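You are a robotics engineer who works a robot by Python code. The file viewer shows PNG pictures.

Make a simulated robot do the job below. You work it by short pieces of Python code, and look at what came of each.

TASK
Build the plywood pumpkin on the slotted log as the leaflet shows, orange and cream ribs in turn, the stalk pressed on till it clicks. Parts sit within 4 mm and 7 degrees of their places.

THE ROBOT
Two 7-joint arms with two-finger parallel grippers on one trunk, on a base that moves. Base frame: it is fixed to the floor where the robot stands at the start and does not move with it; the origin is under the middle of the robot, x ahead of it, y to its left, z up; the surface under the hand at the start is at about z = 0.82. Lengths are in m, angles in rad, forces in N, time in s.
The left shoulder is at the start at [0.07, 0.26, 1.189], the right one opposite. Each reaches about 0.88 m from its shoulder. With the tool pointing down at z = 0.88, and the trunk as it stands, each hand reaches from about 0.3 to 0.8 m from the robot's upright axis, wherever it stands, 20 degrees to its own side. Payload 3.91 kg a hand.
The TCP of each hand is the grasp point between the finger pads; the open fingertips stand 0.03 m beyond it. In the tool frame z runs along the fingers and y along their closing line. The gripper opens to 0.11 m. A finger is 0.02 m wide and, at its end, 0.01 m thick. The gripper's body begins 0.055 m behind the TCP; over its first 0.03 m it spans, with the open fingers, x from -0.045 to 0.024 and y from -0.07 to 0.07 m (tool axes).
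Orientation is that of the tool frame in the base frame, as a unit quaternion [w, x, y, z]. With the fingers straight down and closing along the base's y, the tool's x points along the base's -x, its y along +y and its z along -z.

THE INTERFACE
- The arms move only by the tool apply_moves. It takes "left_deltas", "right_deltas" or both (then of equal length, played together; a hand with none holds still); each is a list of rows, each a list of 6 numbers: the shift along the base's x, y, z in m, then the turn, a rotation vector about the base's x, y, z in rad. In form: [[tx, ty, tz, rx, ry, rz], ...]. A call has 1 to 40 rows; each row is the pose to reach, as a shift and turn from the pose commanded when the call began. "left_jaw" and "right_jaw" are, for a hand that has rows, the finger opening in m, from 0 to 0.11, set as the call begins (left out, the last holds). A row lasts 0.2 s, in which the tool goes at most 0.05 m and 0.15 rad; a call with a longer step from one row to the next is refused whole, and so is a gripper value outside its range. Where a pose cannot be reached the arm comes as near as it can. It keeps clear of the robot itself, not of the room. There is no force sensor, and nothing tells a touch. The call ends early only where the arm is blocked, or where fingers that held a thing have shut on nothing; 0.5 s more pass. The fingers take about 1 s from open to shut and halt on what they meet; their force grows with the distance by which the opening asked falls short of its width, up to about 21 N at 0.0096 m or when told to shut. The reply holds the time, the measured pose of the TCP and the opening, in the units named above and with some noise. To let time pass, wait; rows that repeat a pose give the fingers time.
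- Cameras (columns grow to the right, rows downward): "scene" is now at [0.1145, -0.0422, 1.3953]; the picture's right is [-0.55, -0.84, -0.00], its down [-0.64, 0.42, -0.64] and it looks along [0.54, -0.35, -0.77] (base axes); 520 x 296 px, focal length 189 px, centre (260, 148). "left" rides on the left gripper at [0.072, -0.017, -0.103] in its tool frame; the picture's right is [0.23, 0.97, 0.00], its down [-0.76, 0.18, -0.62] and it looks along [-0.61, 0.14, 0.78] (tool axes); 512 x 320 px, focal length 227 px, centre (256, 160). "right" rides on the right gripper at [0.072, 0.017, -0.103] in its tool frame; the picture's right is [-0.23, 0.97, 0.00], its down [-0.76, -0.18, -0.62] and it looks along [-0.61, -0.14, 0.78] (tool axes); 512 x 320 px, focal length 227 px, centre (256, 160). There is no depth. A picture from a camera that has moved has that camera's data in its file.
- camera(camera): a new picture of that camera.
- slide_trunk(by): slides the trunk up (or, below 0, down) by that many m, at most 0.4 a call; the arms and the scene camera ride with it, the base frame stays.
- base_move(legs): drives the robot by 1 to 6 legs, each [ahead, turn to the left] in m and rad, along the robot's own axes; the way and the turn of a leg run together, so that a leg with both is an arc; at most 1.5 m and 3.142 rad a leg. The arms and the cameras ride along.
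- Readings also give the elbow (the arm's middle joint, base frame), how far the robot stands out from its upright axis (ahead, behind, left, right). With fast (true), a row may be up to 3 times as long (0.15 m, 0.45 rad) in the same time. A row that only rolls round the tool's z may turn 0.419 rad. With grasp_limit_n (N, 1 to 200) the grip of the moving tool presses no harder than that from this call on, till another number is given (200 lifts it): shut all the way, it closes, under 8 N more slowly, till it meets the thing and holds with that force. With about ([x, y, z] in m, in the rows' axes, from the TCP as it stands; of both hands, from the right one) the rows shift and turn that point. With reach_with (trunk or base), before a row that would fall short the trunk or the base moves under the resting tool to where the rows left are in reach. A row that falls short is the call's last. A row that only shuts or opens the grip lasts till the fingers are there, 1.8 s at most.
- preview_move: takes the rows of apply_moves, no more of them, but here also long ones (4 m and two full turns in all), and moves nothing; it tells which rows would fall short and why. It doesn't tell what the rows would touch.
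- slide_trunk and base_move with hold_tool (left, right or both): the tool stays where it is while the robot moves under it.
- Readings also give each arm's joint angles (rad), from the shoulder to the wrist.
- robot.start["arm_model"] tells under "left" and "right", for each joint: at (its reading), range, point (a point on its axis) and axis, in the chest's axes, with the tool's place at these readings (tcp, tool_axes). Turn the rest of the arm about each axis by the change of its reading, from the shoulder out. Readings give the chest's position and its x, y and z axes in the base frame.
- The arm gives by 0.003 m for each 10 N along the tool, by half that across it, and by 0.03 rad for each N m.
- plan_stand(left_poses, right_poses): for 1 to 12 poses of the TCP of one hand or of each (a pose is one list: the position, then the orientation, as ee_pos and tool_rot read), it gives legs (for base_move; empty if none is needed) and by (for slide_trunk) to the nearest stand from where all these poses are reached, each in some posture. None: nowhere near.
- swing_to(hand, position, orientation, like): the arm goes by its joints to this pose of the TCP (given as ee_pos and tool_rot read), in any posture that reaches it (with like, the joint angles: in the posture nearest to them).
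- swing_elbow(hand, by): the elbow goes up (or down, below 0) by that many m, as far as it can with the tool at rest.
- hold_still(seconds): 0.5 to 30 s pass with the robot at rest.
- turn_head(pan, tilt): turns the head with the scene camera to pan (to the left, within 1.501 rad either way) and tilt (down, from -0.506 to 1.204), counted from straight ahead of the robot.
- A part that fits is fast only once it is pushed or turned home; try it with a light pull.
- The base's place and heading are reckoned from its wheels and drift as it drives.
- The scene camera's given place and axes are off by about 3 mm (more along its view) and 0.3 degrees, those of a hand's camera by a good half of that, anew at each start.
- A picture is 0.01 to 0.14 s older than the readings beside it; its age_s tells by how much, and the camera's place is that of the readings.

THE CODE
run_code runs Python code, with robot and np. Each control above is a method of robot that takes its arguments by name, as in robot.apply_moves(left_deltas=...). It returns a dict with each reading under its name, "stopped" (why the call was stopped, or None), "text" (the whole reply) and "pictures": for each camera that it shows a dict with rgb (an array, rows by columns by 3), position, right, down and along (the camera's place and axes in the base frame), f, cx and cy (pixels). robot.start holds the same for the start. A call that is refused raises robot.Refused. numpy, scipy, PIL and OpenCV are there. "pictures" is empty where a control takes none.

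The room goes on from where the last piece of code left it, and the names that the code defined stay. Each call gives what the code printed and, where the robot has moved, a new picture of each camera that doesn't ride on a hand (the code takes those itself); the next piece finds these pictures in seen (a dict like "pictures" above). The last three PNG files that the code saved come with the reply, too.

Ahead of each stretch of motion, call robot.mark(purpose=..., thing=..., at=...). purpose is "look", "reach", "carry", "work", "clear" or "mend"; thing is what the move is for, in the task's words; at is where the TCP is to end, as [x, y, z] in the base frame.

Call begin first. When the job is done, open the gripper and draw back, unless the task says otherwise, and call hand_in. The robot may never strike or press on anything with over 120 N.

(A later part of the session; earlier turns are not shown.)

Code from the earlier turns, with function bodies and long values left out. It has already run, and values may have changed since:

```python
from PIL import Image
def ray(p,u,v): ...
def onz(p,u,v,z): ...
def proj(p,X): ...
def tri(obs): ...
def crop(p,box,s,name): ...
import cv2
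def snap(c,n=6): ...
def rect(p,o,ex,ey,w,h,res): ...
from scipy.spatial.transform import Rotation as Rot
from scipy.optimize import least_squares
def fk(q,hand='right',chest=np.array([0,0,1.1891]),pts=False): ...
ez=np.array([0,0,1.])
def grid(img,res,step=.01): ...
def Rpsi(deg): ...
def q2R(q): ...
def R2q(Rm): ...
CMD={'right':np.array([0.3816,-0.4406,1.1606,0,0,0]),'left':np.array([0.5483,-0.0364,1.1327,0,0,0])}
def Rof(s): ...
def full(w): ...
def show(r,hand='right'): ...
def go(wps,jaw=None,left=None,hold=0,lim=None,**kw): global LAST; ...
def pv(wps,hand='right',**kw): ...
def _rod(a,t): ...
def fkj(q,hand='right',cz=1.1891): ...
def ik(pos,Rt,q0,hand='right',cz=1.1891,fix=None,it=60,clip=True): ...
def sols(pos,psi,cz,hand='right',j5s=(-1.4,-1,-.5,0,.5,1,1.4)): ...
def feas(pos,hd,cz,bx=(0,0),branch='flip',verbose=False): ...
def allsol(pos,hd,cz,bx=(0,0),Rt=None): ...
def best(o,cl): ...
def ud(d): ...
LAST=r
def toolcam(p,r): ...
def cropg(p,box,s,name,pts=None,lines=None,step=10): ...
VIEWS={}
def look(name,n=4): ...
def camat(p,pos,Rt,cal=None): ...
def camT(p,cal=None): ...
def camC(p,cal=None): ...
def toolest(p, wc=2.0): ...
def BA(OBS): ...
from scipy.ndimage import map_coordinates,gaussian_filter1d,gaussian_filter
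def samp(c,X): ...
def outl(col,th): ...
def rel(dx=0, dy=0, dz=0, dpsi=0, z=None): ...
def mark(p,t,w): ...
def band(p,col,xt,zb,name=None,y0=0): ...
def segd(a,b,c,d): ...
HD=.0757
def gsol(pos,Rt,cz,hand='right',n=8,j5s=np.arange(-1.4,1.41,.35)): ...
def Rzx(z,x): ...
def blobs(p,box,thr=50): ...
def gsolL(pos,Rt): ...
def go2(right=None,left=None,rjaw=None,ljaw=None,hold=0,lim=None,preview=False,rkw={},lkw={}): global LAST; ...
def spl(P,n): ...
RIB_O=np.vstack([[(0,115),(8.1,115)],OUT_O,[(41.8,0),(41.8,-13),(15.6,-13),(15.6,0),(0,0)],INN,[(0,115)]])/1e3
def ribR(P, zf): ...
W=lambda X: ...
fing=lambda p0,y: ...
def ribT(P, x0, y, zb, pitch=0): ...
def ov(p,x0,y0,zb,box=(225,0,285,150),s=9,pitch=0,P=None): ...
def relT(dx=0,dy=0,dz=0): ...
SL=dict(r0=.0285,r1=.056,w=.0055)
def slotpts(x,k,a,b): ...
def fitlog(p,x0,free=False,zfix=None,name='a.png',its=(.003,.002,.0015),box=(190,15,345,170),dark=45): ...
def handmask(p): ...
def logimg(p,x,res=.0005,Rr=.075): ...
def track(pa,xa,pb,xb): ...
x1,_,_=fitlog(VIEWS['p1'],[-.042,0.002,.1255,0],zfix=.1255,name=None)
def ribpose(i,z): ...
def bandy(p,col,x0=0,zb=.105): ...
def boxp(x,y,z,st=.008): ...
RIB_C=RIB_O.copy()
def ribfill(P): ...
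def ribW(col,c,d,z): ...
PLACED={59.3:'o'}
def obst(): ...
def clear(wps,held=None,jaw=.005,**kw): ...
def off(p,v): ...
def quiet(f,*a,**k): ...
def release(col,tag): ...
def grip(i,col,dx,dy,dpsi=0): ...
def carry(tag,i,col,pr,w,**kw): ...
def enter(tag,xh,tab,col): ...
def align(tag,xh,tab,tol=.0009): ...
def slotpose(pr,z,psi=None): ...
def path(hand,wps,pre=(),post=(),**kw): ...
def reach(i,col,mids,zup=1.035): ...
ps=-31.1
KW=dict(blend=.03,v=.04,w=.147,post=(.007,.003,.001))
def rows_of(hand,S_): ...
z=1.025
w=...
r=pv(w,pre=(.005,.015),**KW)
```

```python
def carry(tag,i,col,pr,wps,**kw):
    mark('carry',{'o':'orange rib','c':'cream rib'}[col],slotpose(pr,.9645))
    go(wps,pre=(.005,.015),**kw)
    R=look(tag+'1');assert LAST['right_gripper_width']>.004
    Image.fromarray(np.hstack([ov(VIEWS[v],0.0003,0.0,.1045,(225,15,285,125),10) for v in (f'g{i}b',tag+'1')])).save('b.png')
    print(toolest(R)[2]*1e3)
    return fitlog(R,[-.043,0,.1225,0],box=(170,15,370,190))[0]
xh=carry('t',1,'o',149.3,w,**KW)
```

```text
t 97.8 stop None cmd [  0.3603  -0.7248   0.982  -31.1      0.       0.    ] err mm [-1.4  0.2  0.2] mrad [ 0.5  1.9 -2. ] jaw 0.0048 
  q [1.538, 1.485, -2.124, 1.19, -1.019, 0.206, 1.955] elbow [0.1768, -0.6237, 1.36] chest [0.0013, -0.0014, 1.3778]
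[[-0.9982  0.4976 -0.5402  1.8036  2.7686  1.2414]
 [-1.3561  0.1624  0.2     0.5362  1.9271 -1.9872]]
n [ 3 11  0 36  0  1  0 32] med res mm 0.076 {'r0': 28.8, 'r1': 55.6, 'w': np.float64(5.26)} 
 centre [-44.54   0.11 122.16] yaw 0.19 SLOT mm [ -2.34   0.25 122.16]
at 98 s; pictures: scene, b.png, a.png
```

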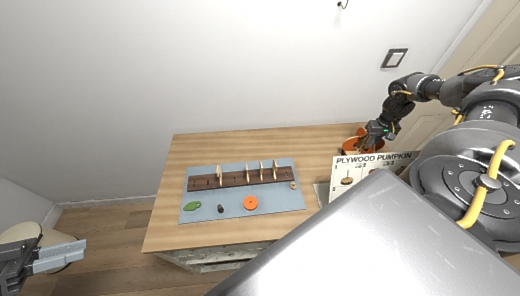

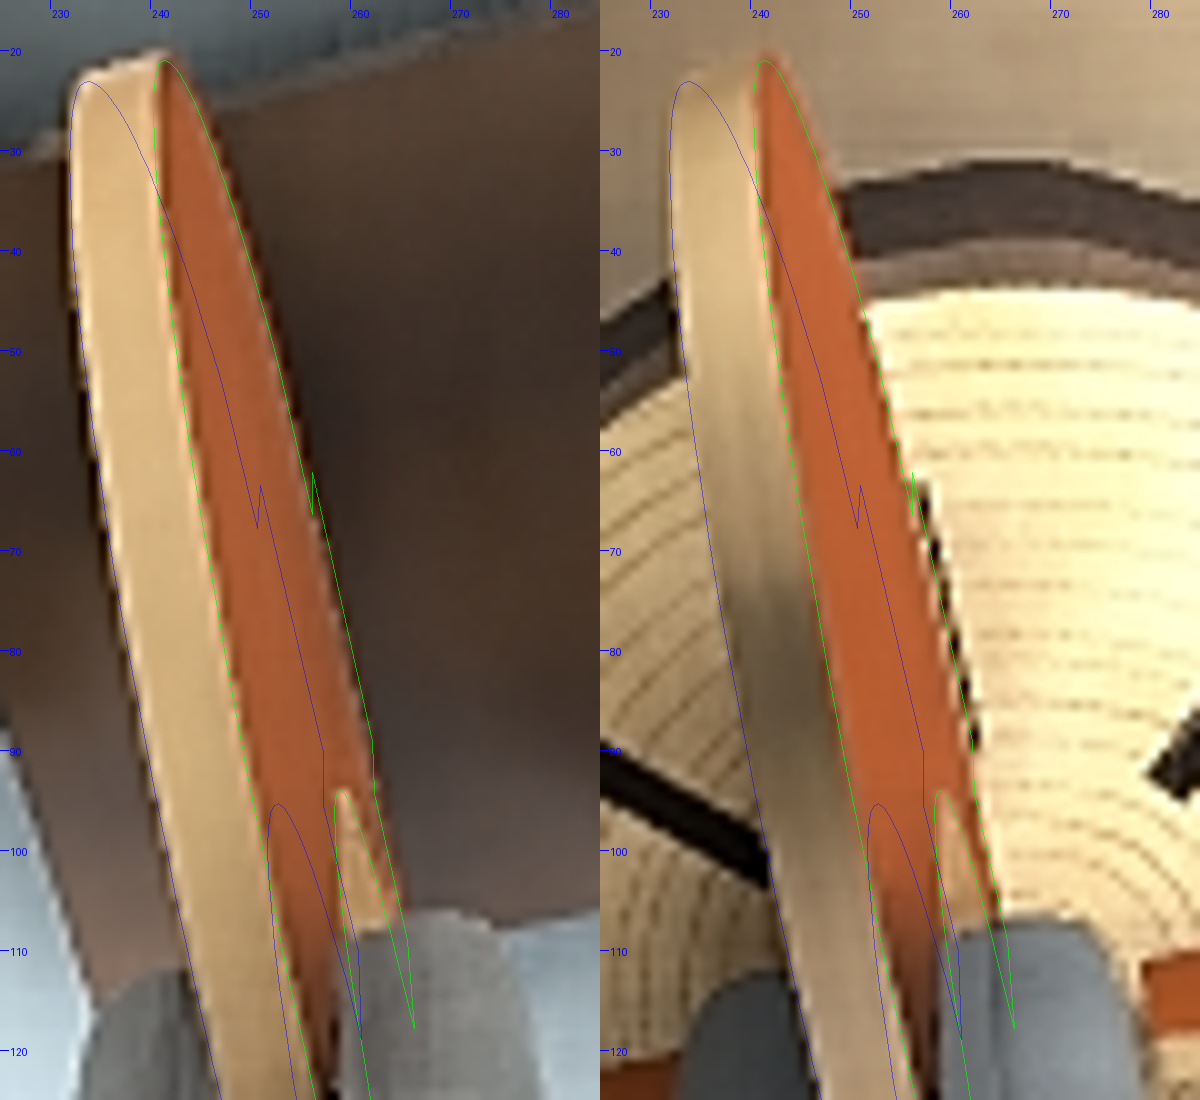

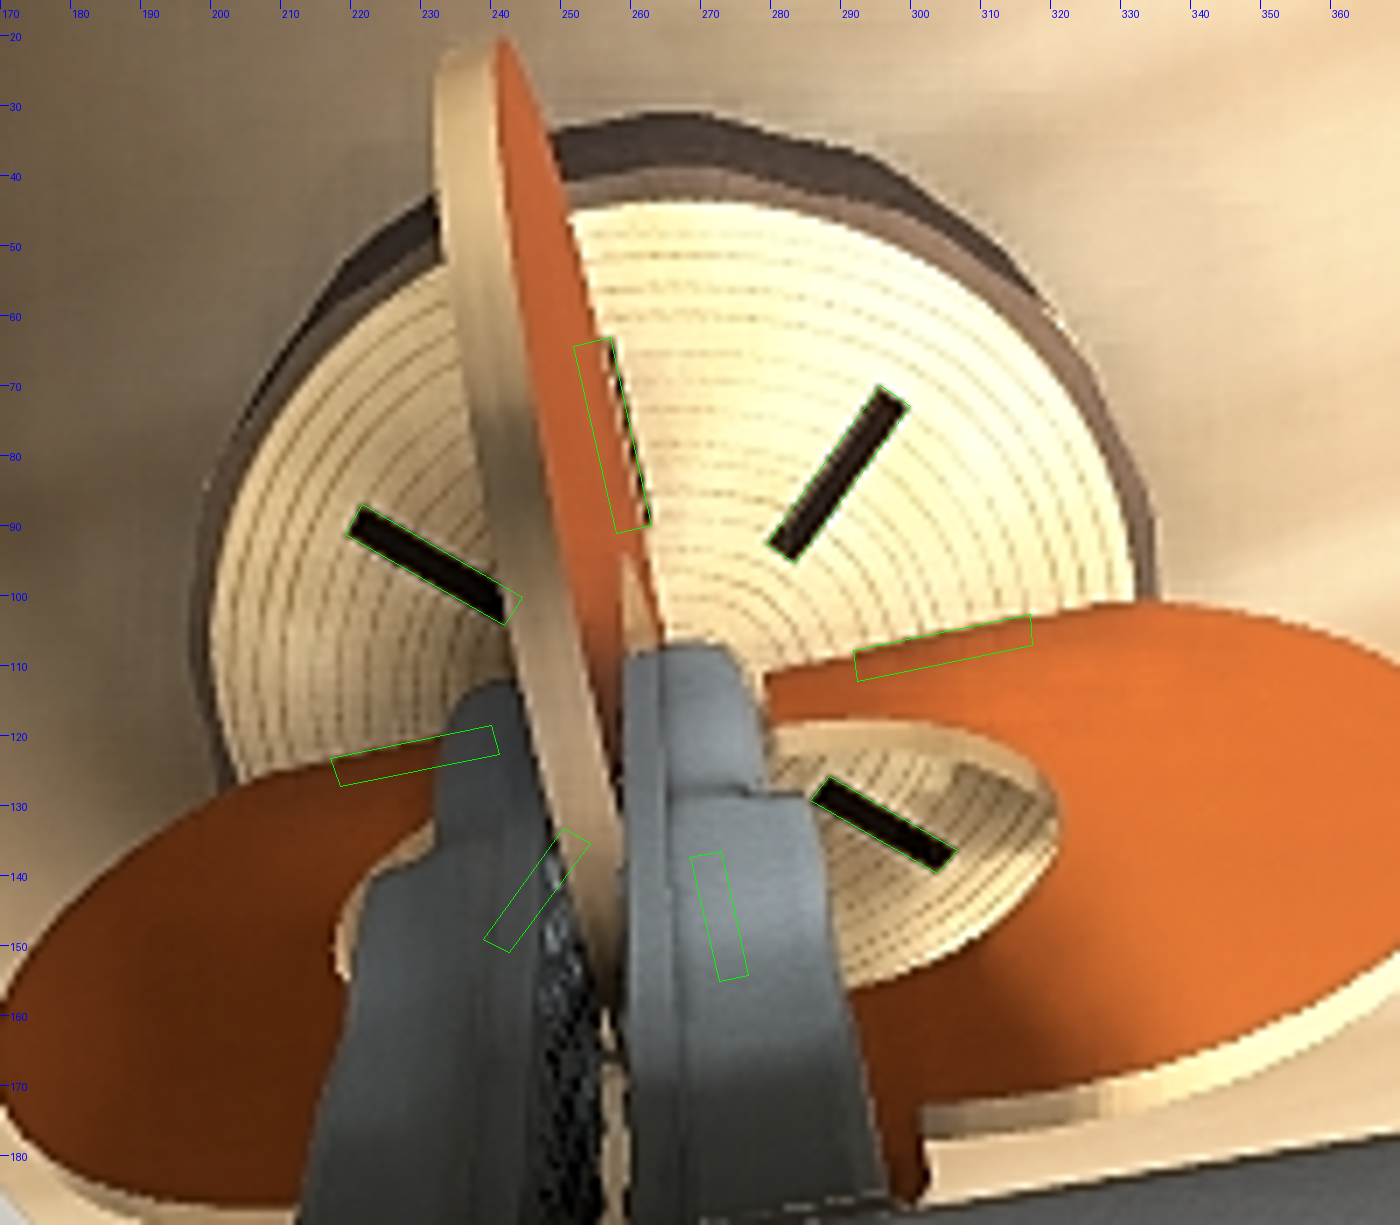

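```python
def ribmask(p,x,pr,placed):
    m=handmask(p).copy();c=camT(p)
    for d,col in placed.items():
        k=int(round((pr-d)/45))%8;P=RIB_O if col=='o' else RIB_C;P=np.maximum(P,[0,0])
        Q=[proj(c,slotpts(x,k,P[:,0]+.0135,np.full(len(P),b))-P[:,1:]*ez) for b in(-.0025,0,.0025)]
        for q in Q:cv2.fillPoly(m,[np.round(q-.5).astype(np.int32)],0)
    q=proj(c,[x[:3],x[:3]-[0,0,.155]]);cv2.line(m,tuple(int(v) for v in q[0]),tuple(int(v) for v in q[1]),0,16)
    return cv2.erode(m,np.ones((3,3)))
def hp(p,m):
    l=np.log(p['avg'][...,2]+30);mf=m.astype(float);mf2=mf*(p['avg'].mean(2)>30)
    return np.clip(gaussian_filter(l,.55)-gaussian_filter(l*mf2,3)/np.maximum(gaussian_filter(mf2,3),1e-3),-.6,.6)
GG=np.arange(-.076,.076,.0005);GA,GB=np.meshgrid(GG,GG)
def logmap(p,x,pr,l,m):
    # sample in the log's own frame (axis 0 = slot 59.3)
    k=int(round((pr-59.3)/45))%8;uv=(proj(camT(p),slotpts(x,k,GA,GB))-.5).astype(np.float32)
    mm=(cv2.remap(cv2.erode(m,np.ones((3,3))),uv[...,0],uv[...,1],cv2.INTER_NEAREST)>0)&(np.hypot(GA,GB)<.0745)
    return map_coordinates(l,[uv[...,1],uv[...,0]],order=1),mm
REFS=[('p1',59.3,{},x1),('q1',329.3,{59.3:'o'},quiet(fitlog,VIEWS['q1'],[-.042,0,.1245,0],name=None)[0]),('s1',239.3,{59.3:'o',329.3:'o'},quiet(fitlog,VIEWS['s1'],[-.044,0,.1192,0],name=None)[0]),('t1',149.3,dict(PLACED),xh)]
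acc=0;cnt=0
for v,pr,pl,x in REFS:
    m=ribmask(VIEWS[v],x,pr,pl);a,mm=logmap(VIEWS[v],x,pr,hp(VIEWS[v],m),m);acc=acc+a*mm;cnt=cnt+mm
MOS=acc/np.maximum(cnt,1);MOSM=cnt>0
def fitmos(p,x0,pr,name=None,search=0,zsig=.001):
    x=np.array(x0,float);sc_=np.array([.001,.001,.001,.01]);z0=x[2]
    for it in range(2):
        m=ribmask(p,x,pr,PLACED);l=hp(p,m);mm=logmap(p,x,pr,l,m)[1]&MOSM
        f=lambda d:np.r_[(logmap(p,x+d*sc_,pr,l,m)[0]-MOS)[mm],(x[2]+d[2]*.001-z0)/zsig*.15]
        d0=np.zeros(4)
        if search and it==0:
            g=np.arange(-search,search+.1,.5);d0=min((np.array([a,b,0,0]) for a in g for b in g),key=lambda d:np.abs(f(d)).sum())
        s=least_squares(f,d0,jac=lambda d:np.stack([(f(d+e*.15)-f(d-e*.15))/.3 for e in np.eye(4)],1),loss='soft_l1',f_scale=.15,max_nfev=12);x=x+s.x*sc_
    a=logmap(p,x,pr,l,m)[0];print('mosaic: n',mm.sum(),'corr',round(np.corrcoef(a[mm],MOS[mm])[0,1],2),'SLOT',np.round(slotpts(x,0,.0422,0)*1e3,2),'yaw',round(np.degrees(x[3]),2))
    if name:
        ls=[slotpts(x,k,[SL['r0'],SL['r1'],SL['r1'],SL['r0'],SL['r0']],np.array([1,1,-1,-1,1])*.00265) for k in range(8)]
        for d,col in PLACED.items():
            k=int(round((pr-d)/45))%8;P=np.maximum(RIB_O if col=='o' else RIB_C,0)
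            if k in(1,2,6,7):ls.append((slotpts(x,k,P[:,0]+.0135,np.full(len(P),-.0025 if k<4 else .0025))-P[:,1:]*ez,(0,200,255,200)))
        cropg(camT(p),(150,15,380,190),7,name,lines=ls)
    return x
Image.fromarray(np.clip(128+MOS*400,0,255).astype(np.uint8)).resize((608,608)).save('c.png')
x=fitmos(VIEWS['t1'],[-.043,0,.1222,0],149.3,'a.png',search=3)
def enter(tag,xh,tab,col,pr):
    sc=slotpts(xh,0,.0422,0);thing={'o':'orange rib','c':'cream rib'}[col]
    d=(sc[:2]-tab)*.8;dz=xh[2]-.1125
    w0=rel(d[0],d[1],-min(.003,max(0,dz-.0075)),(-np.degrees(xh[3])+.15)*.6);w1=off(w0,[0,0,0]);w1[2]=CMD['right'][2]-dz
    go([w0,w1],v=.005,blend=.001)
    R=look(tag+'2');x=fitmos(R,[tab[0]-.0422,tab[1],.1135,0.002],pr,search=1.5,zsig=.002);print('z err',toolest(R)[2][:,2]*1e3)
    if x[2]>.1155 or LAST['right_ee_pos'][2]>.9765:
        fitmos(R,x,pr,'a.png');print('NOT ENTERED?');return x,False
    w=rel(0,0,z=.9617);mark('work',thing,w);go([w],v=.005)
    R=look(tag+'3');x0=x.copy();x0[2]=.1055;x=fitmos(R,x0,pr,'b.png',zsig=.002);print('z err',toolest(R)[2][:,2]*1e3)
    return x,True
x,ok=enter('t',xh,np.array([-.0014,-.0002]),'o',149.3)
```

```text
mosaic: n 23453 corr 0.97 SLOT [ -2.44   0.29 122.34] yaw 0.14
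t 99.0 stop None cmd [  0.3611  -0.7248   0.9723 -31.1239   0.       0.    ] err mm [ 1.8 -1.2 -0.9] mrad [2.5 1.4 0.4] jaw 0.0048 
  q [1.496, 1.459, -2.136, 1.166, -0.972, 0.23, 1.97] elbow [0.185, -0.6184, 1.3591] chest [0.0009, -0.0013, 1.3778]
mosaic: n 23836 corr 0.96 SLOT [ -0.16  -0.37 111.63] yaw 0.14
z err [-0.7049 -0.9361]
t 99.9 stop None cmd [  0.3611  -0.7248   0.9617 -31.1239   0.       0.    ] err mm [-0.1  0.3  3.4] mrad [-1.9  0.5 -1.6] jaw 0.0048 
  q [1.47, 1.45, -2.14, 1.161, -0.939, 0.236, 1.984] elbow [0.1859, -0.6209, 1.3573] chest [-0.0002, 0.0007, 1.3792]
mosaic: n 23986 corr 0.95 SLOT [ -0.69  -0.4  106.05] yaw 0.14
z err [4.1812 3.4   ]
at 100 s; pictures: scene, c.png, a.png, b.png
```

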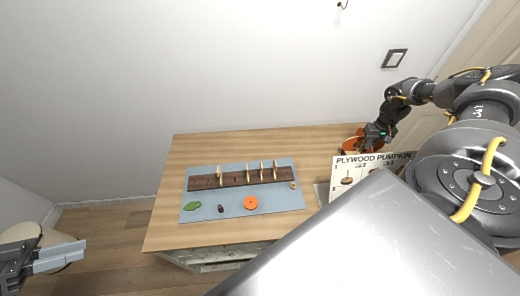

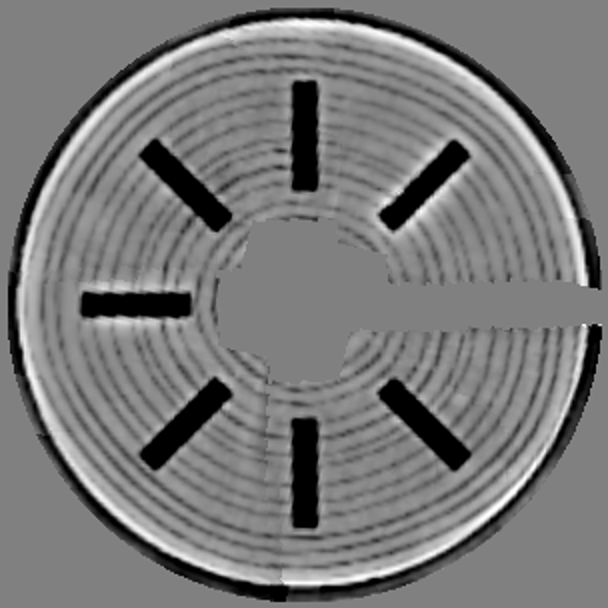

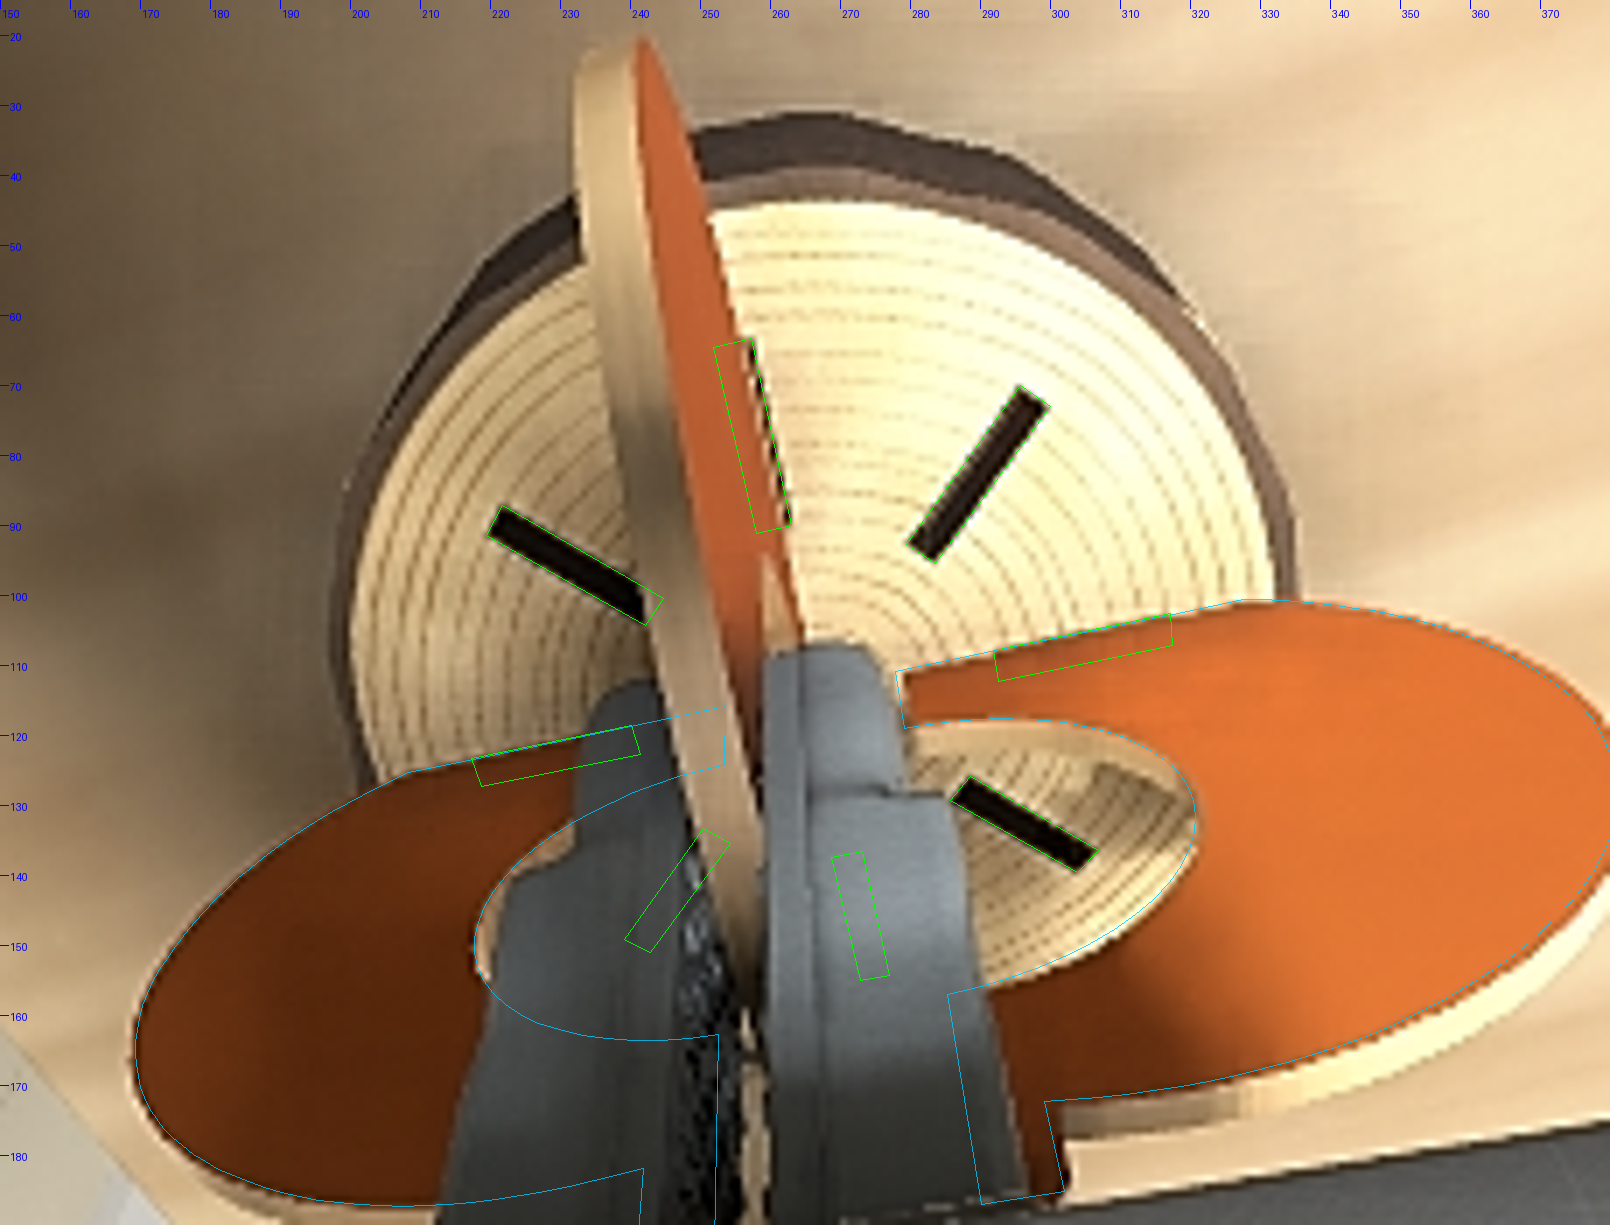

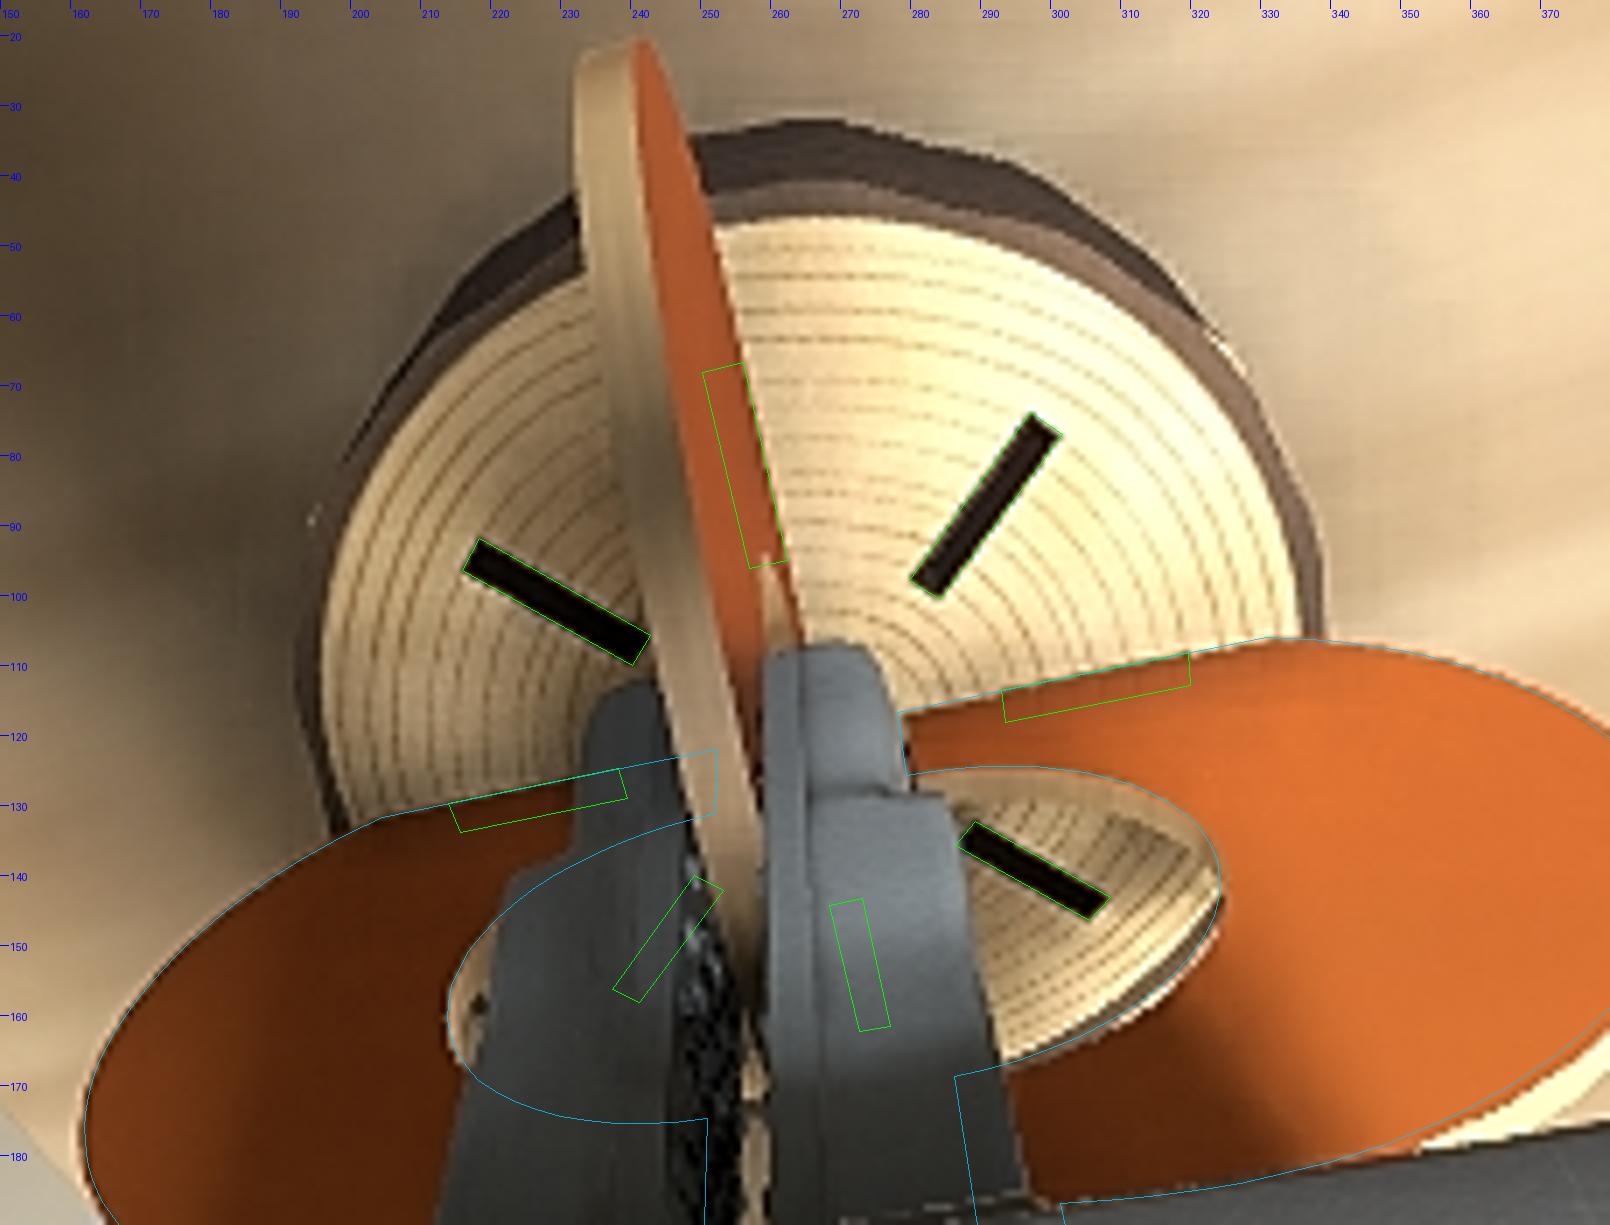

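```python
R=release('o','t');PLACED[149.3]='o';ov(R,0,0,.105,(180,15,340,200),5).save('b.png')
y=reach(7,'c',[[.43,-.61,1.035,-8],[.48,-.45,1.04,75]],zup=1.025)
```

```text
t 100.8 stop None cmd [  0.3611  -0.7248   0.9638 -31.1239   0.       0.    ] err mm [ 0.5  0.2 -0.2] mrad [-1.9  0.5 -1.6] jaw 0.0218 
  q [1.47, 1.452, -2.138, 1.168, -0.941, 0.23, 1.986] elbow [0.1874, -0.6176, 1.3596] chest [-0.0008, 0.0008, 1.3791]
29 every row is in reach
   ('hand', 'rod') 0.0114 [  0.361  -0.725   0.967 -31.124]
   ('hand', 'leaflet') 0.0355 [  0.361  -0.725   0.985 -31.124]
   ('hand', 'p59.3') 0.0499 [  0.361  -0.725   0.967 -31.124]
   ('hand', 'p329.3') 0.0515 [  0.361  -0.725   0.967 -31.124]
   ('hand', 'p239.3') 0.05 [  0.361  -0.725   0.967 -31.124]
   ('hand', 'p149.3') 0.0474 [  0.361  -0.725   0.967 -31.124]
   ('fing', 'rod') 0.0301 [  0.376  -0.7     1.027 -26.2  ]
   ('fing', 'p59.3') 0.0314 [  0.361  -0.725   0.967 -31.124]
   ('fing', 'p329.3') 0.0468 [  0.361  -0.725   1.005 -31.07 ]
   ('fing', 'p239.3') 0.0318 [  0.361  -0.725   1.005 -31.07 ]
   ('fing', 'p149.3') 0.0124 [  0.361  -0.725   0.985 -31.124]
   ('fing', 'rack') 0.013 [  0.485  -0.309   0.969 158.3  ]
   ('hand', 'rack') 0.0453 [  0.485  -0.309   0.948 158.3  ]
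t 107.1 stop None cmd [  0.4853  -0.309    0.9478 158.3      0.       0.    ] err mm [ 2.  -0.4  0.5] mrad [ 0.4  2.  -1.5] jaw 0.0258 
  q [1.492, 0.791, -2.093, 1.792, -1.012, -0.175, -0.15] elbow [0.3915, -0.4813, 1.3393] chest [-0.0006, -0.0009, 1.3769]
[0.15 0.12 0.15 0.17 0.27 4.2  0.35 0.42 0.57 0.67]
at 107 s; pictures: scene, b.png, a.png
```

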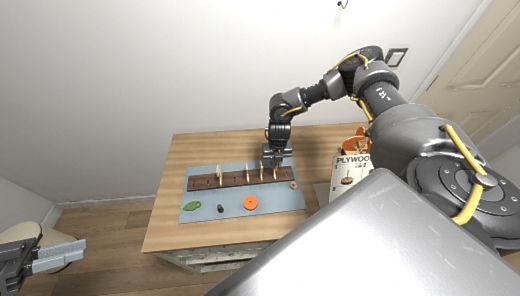

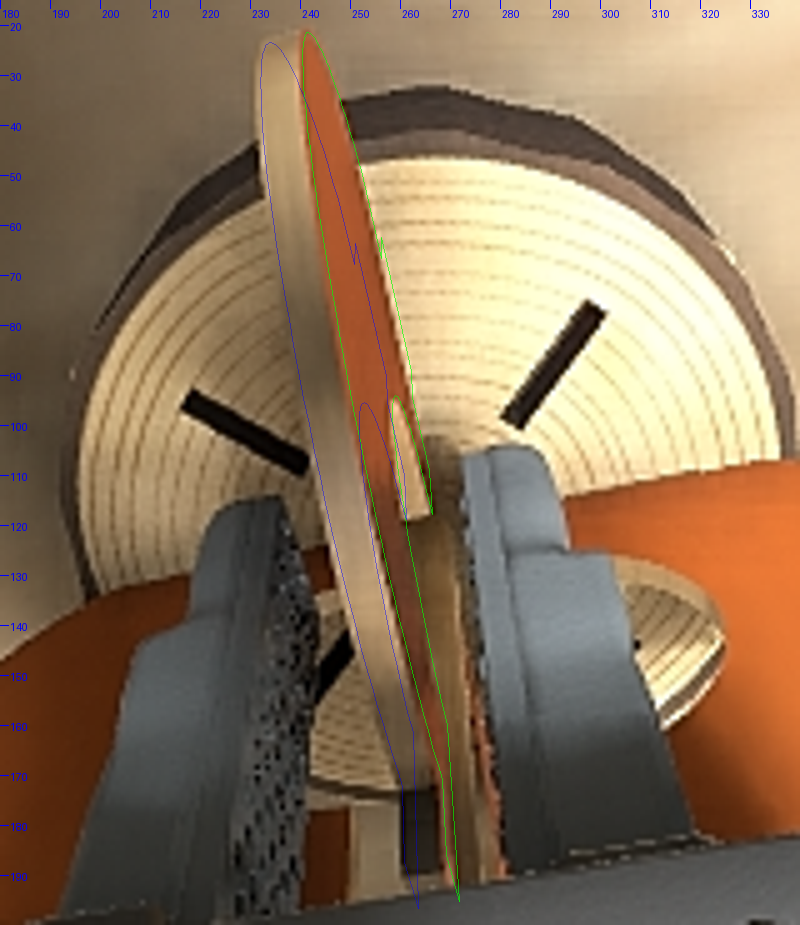

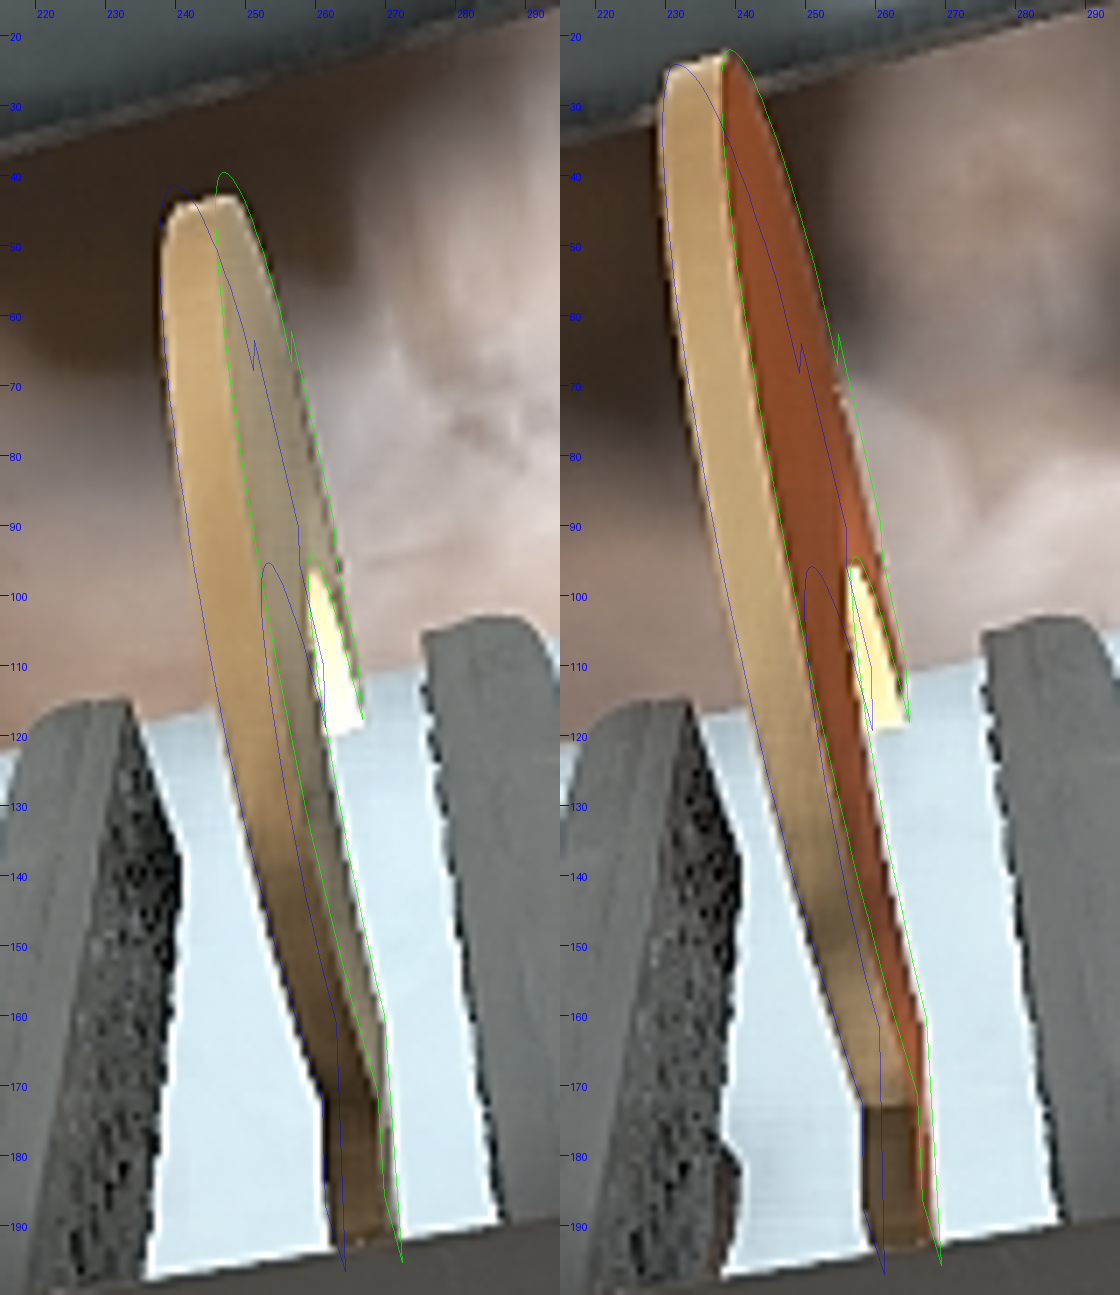

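```python
grip(7,'c',-.0003,.0001)
ps=103.9
w=[rel(z=1.0),[.48,-.52,1.09,135],off(slotpose(329.3,1.10,115),.06*ud(59)+.01*ud(329)),off(slotpose(284.3,1.10,ps),.006*ud(284)),slotpose(284.3,1.01,ps),slotpose(284.3,.982,ps)]
KW['blend']=.015
r=pv(w,pre=(.005,.015),**KW);clear(w,'c',blend=.015)
S_=path('right',w,pre=(.005,.015),**KW);print([float(round(best(allsol(s[:3],HD,1.379),'n-'),2)) for s in S_[10:]])
```

```text
t 108.3 stop None cmd [  0.485   -0.309    0.9478 158.3      0.       0.    ] err mm [ 1.5 -0.1  1.1] mrad [ 2.7  3.6 -1.5] jaw 0.0048 
  q [1.492, 0.792, -2.091, 1.796, -1.016, -0.175, -0.147] elbow [0.3881, -0.4812, 1.34] chest [-0.0007, -0.0007, 1.3769]
[ 0.72 -2.53 -0.03  0.22  0.27  4.2   0.35  0.45  0.52  0.62]
24 every row is in reach
   ('hand', 'rack') 0.049 [  0.485  -0.309   0.951 158.3  ]
   ('fing', 'rack') 0.0415 [  0.485  -0.309   0.951 158.3  ]
   ('held', 'p59.3') 0.0251 [  0.407  -0.788   0.982 103.9  ]
   ('held', 'p329.3') 0.0104 [  0.407  -0.788   0.982 103.9  ]
   ('held', 'rod') 0.0137 [  0.407  -0.788   0.994 103.9  ]
   ('held', 'p239.3') 0.0104 [  0.407  -0.788   0.982 103.9  ]
   ('held', 'p149.3') 0.0251 [  0.407  -0.788   0.982 103.9  ]
   ('fing', 'rod') 0.0325 [  0.407  -0.788   0.982 103.9  ]
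   ('fing', 'p329.3') 0.0142 [  0.407  -0.788   0.982 103.9  ]
   ('fing', 'p239.3') 0.0139 [  0.407  -0.788   0.986 103.9  ]
   ('fing', 'p59.3') 0.042 [  0.407  -0.788   0.994 103.9  ]
   ('fing', 'p149.3') 0.0419 [  0.407  -0.788   0.982 103.9  ]
   ('hand', 'rod') 0.0254 [  0.407  -0.788   0.982 103.9  ]
[0.17, 0.17, 0.17, 0.17, 0.17, 0.17, 0.17, 0.16, 0.17, 0.15, 0.18, 0.16, 0.15, 0.14]
at 108 s; pictures: scene, b.png
```

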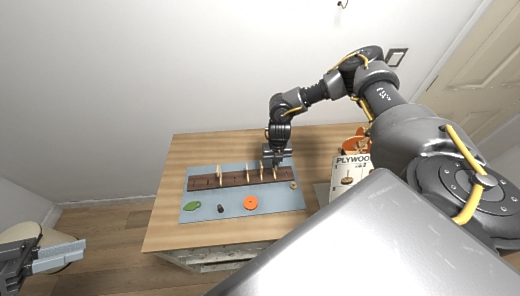

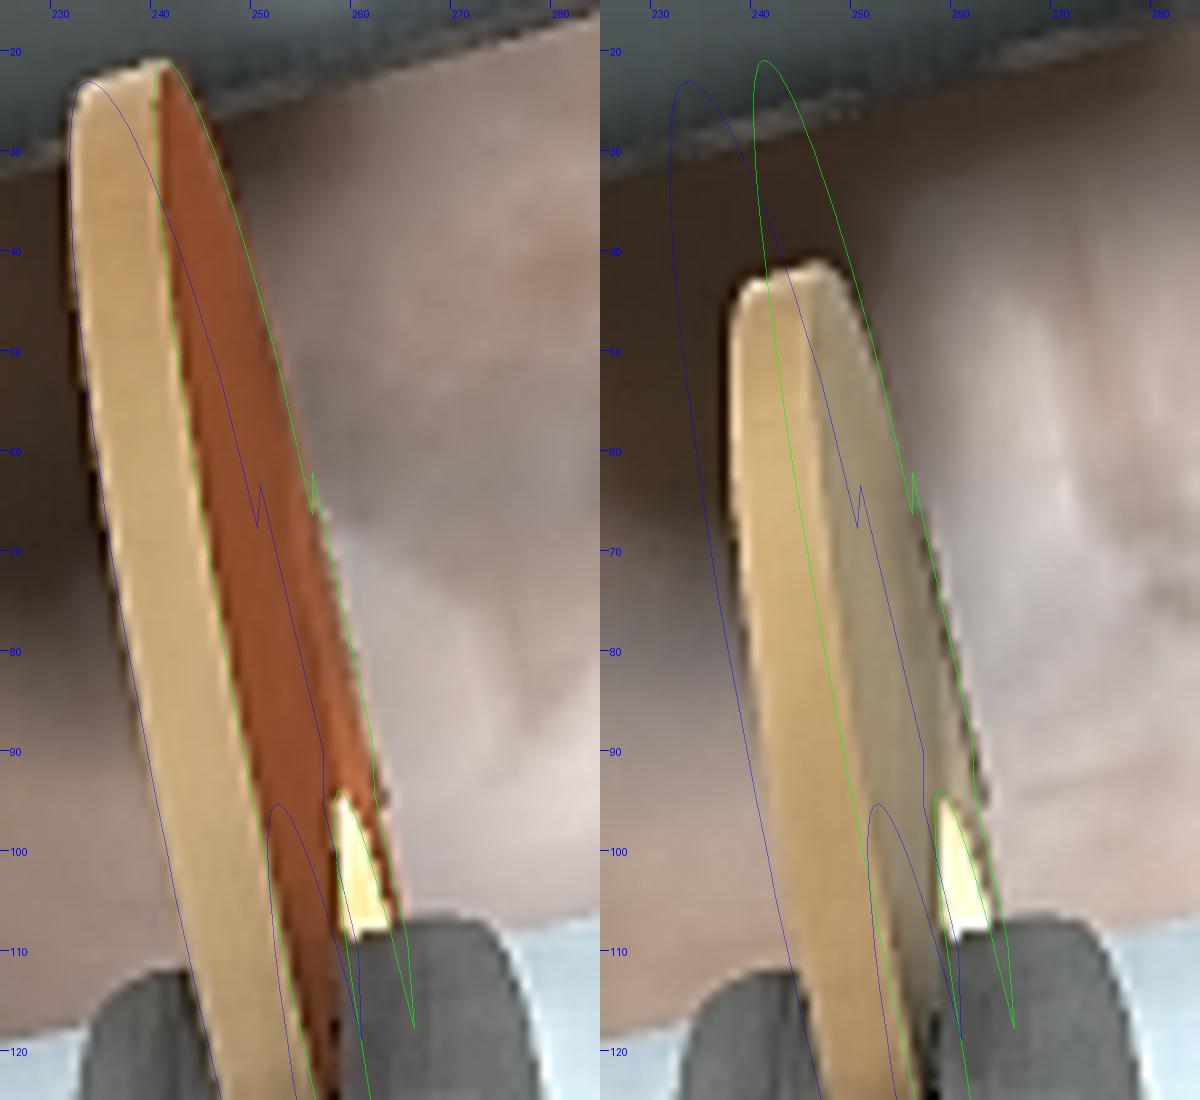

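```python
def carry(tag,i,col,pr,wps,**kw):
    r=pv(wps,pre=(.005,.015),**kw);assert 'every row' in r['text']
    mark('carry',{'o':'orange rib','c':'cream rib'}[col],slotpose(pr,.9645))
    S_=path('right',wps,pre=(.005,.015),**kw);assert len(S_)<=40
    go(wps,pre=(.005,.015),**kw)
    R=look(tag+'1');assert LAST['right_gripper_width']>.004
    Image.fromarray(np.hstack([ov(VIEWS[v],0.0003,0.0,.1045,(225,30,285,125),8,P=RIB_C) for v in (f'g{i}b',tag+'1')])).save('b.png')
    e=toolest(R)[2];print(e*1e3)
    return fitmos(R,[-.043,0,.1225+e[:,2].mean(),0],pr,'a.png',search=4)
w=[rel(z=1.0),[.48,-.52,1.09,135],off(slotpose(329.3,1.10,115),.06*ud(59)+.01*ud(329)),off(slotpose(284.3,1.10,ps),.007*ud(284)),off(slotpose(284.3,1.015,ps),.004*ud(284)),slotpose(284.3,.982,ps)]
KW['v']=.028
xh=carry('u',7,'c',284.3,w,**KW)
```

```text
31 every row is in reach
t 114.8 stop None cmd [  0.4069  -0.7877   0.982  103.9      0.       0.    ] err mm [ 0.  -1.4 -0.9] mrad [-2.8 -0.3  1.2] jaw 0.0048 
  q [1.325, 1.162, -2.222, 0.503, -0.949, 0.674, -0.571] elbow [0.2791, -0.5781, 1.3178] chest [0.0008, 0.0001, 1.3797]
[[ 0.611  -0.8779  0.3556 -0.5819 -1.265   1.3233]
 [ 0.0425 -1.3595 -0.9    -2.8071 -0.3422  1.1987]]
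mosaic: n 8872 corr 0.87 SLOT [ -1.52  -0.34 122.04] yaw -0.39
at 115 s; pictures: scene, b.png, a.png
```

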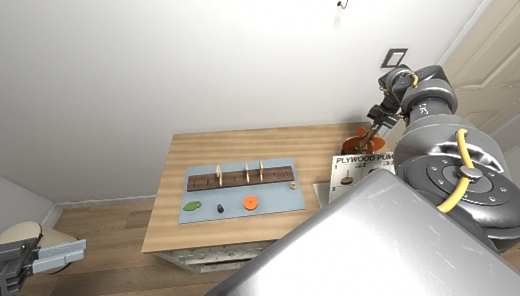

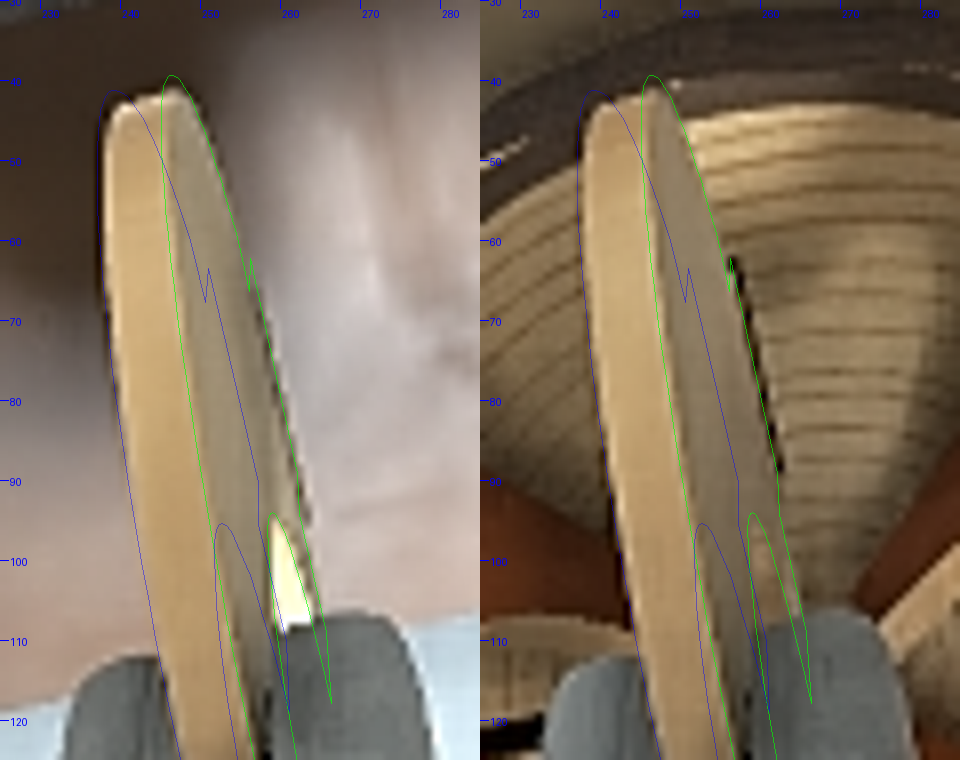

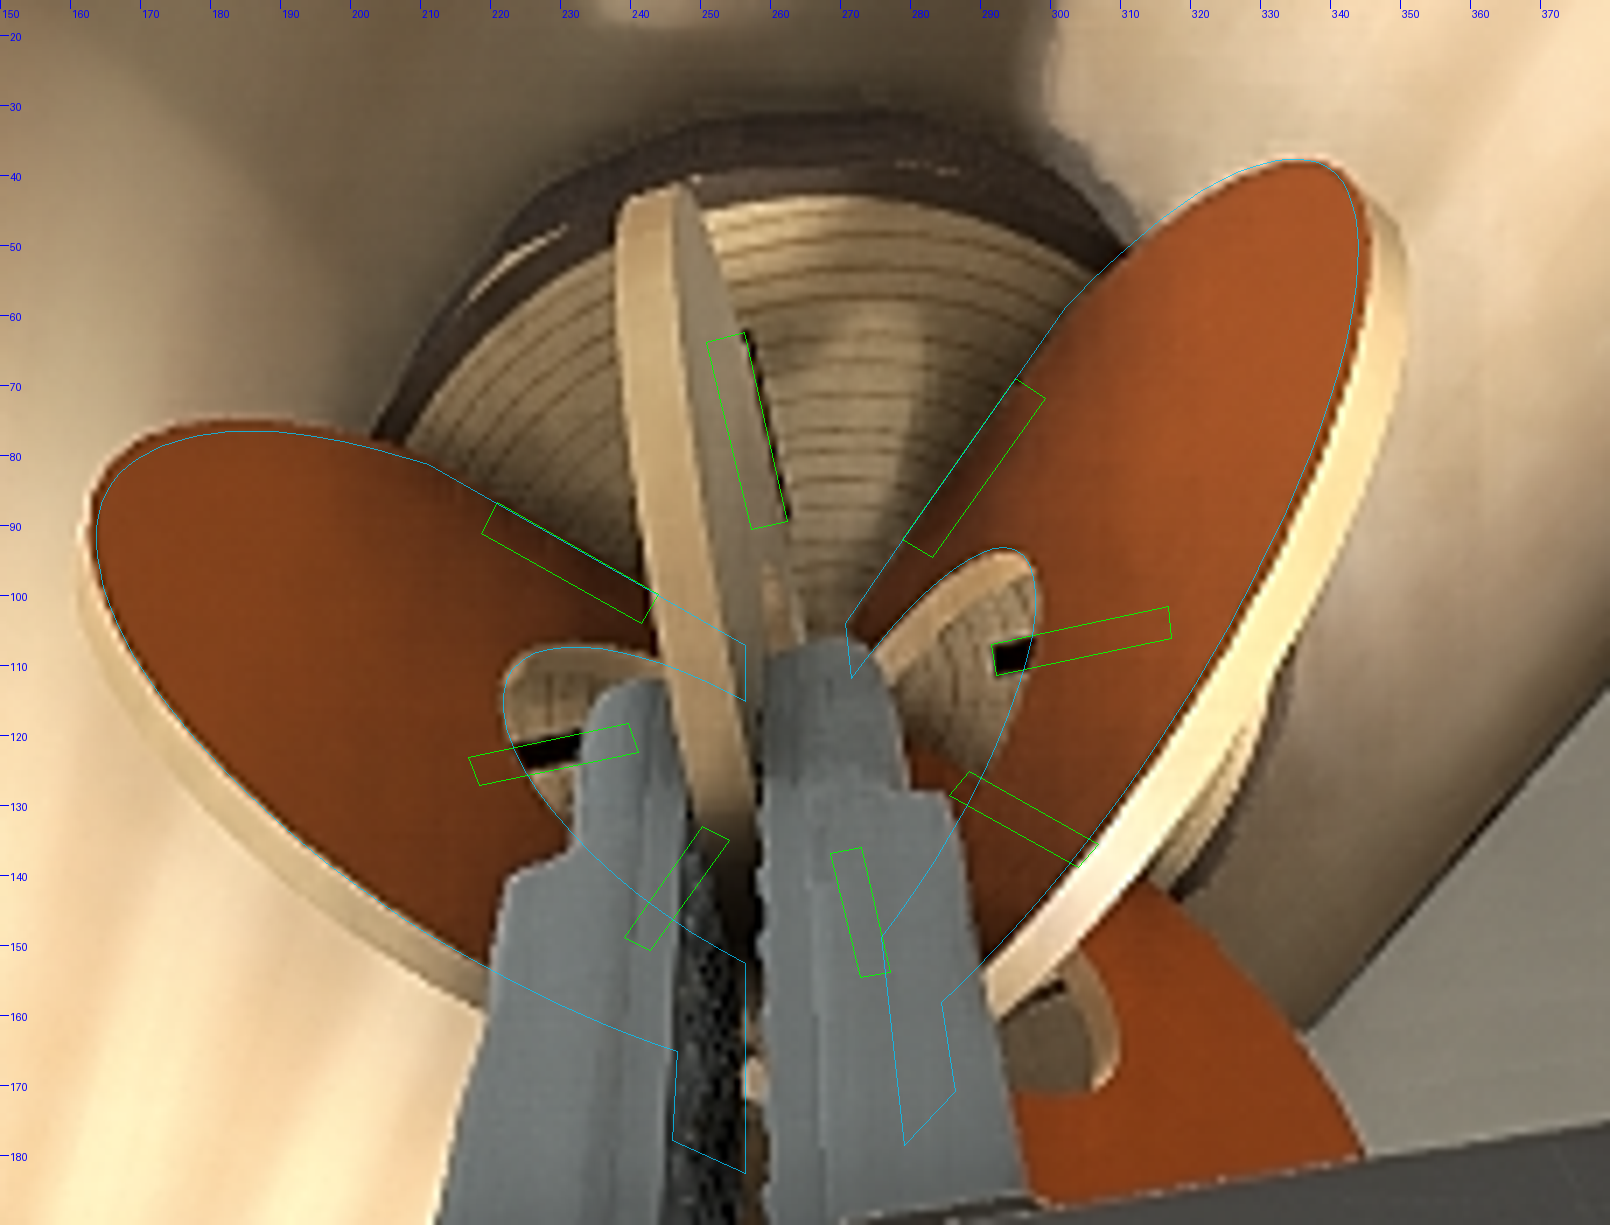

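```python
def fitmos(p,x0,pr,name=None,search=0,zsig=.001):
    x=np.array(x0,float);sc_=np.array([.001,.001,.001,.01]);z0=x[2]
    yw=np.radians((p['cmd'][3]-(pr-.65)+90)%180-90)+toolest(p)[2][:,5].mean();x[3]=yw
    for it in range(2):
        m=ribmask(p,x,pr,PLACED);l=hp(p,m);mm=logmap(p,x,pr,l,m)[1]&MOSM
        f=lambda d:np.r_[(logmap(p,x+d*sc_,pr,l,m)[0]-MOS)[mm],(x[2]+d[2]*.001-z0)/zsig*.15,np.full(100,(x[3]+d[3]*.01-yw)/.003*.08)]
        d0=np.zeros(4)
        if search and it==0:
            g=np.arange(-search,search+.1,.5);d0=min((np.array([a,b,0,0]) for a in g for b in g),key=lambda d:np.abs(f(d)).sum())
        s=least_squares(f,d0,jac=lambda d:np.stack([(f(d+e*.15)-f(d-e*.15))/.3 for e in np.eye(4)],1),loss='soft_l1',f_scale=.15,max_nfev=12);x=x+s.x*sc_
    a=logmap(p,x,pr,l,m)[0];print('mosaic: n',mm.sum(),'corr',round(np.corrcoef(a[mm],MOS[mm])[0,1],2),'SLOT',np.round(slotpts(x,0,.0422,0)*1e3,2),'yaw',round(np.degrees(x[3]),2))
    if name:
        ls=[slotpts(x,k,[SL['r0'],SL['r1'],SL['r1'],SL['r0'],SL['r0']],np.array([1,1,-1,-1,1])*.00265) for k in range(8)]
        for d,col in PLACED.items():
            k=int(round((pr-d)/45))%8;P=np.maximum(RIB_O if col=='o' else RIB_C,0)
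            if k in(1,7):ls.append((slotpts(x,k,P[:,0]+.0135,np.full(len(P),-.0025 if k<4 else .0025))-P[:,1:]*ez,(0,200,255,200)))
        cropg(camT(p),(150,25,370,175),6,name,lines=ls)
    return x
xh=fitmos(VIEWS['u1'],xh,284.3)
x,ok=enter('u',xh,np.array([-.0014,-.0004]),'c',284.3)
```

```text
mosaic: n 8645 corr 0.88 SLOT [ -1.49   0.17 122.04] yaw 0.26
t 115.8 stop None cmd [  0.4064  -0.7878   0.9725 103.8352   0.       0.    ] err mm [-0.8  1.1  1.6] mrad [-2.8 -0.3  3.9] jaw 0.0048 
  q [1.29, 1.152, -2.215, 0.489, -0.922, 0.688, -0.552] elbow [0.2814, -0.5772, 1.3103] chest [0.0009, 0.0001, 1.3797]
mosaic: n 8459 corr 0.88 SLOT [ -1.11  -0.   113.89] yaw 0.33
z err [0.6439 1.6353]
t 117.0 stop None cmd [  0.4064  -0.7878   0.9617 103.8352   0.       0.    ] err mm [-0.5 -0.   4.1] mrad [-1.2 -1.6  1.1] jaw 0.0048 
  q [1.236, 1.122, -2.234, 0.435, -0.871, 0.747, -0.517] elbow [0.2827, -0.5713, 1.299] chest [-0.0009, 0.002, 1.379]
mosaic: n 8216 corr 0.84 SLOT [ -1.73  -0.51 106.39] yaw 0.21
z err [3.9288 4.1   ]
at 117 s; pictures: scene, b.png
```

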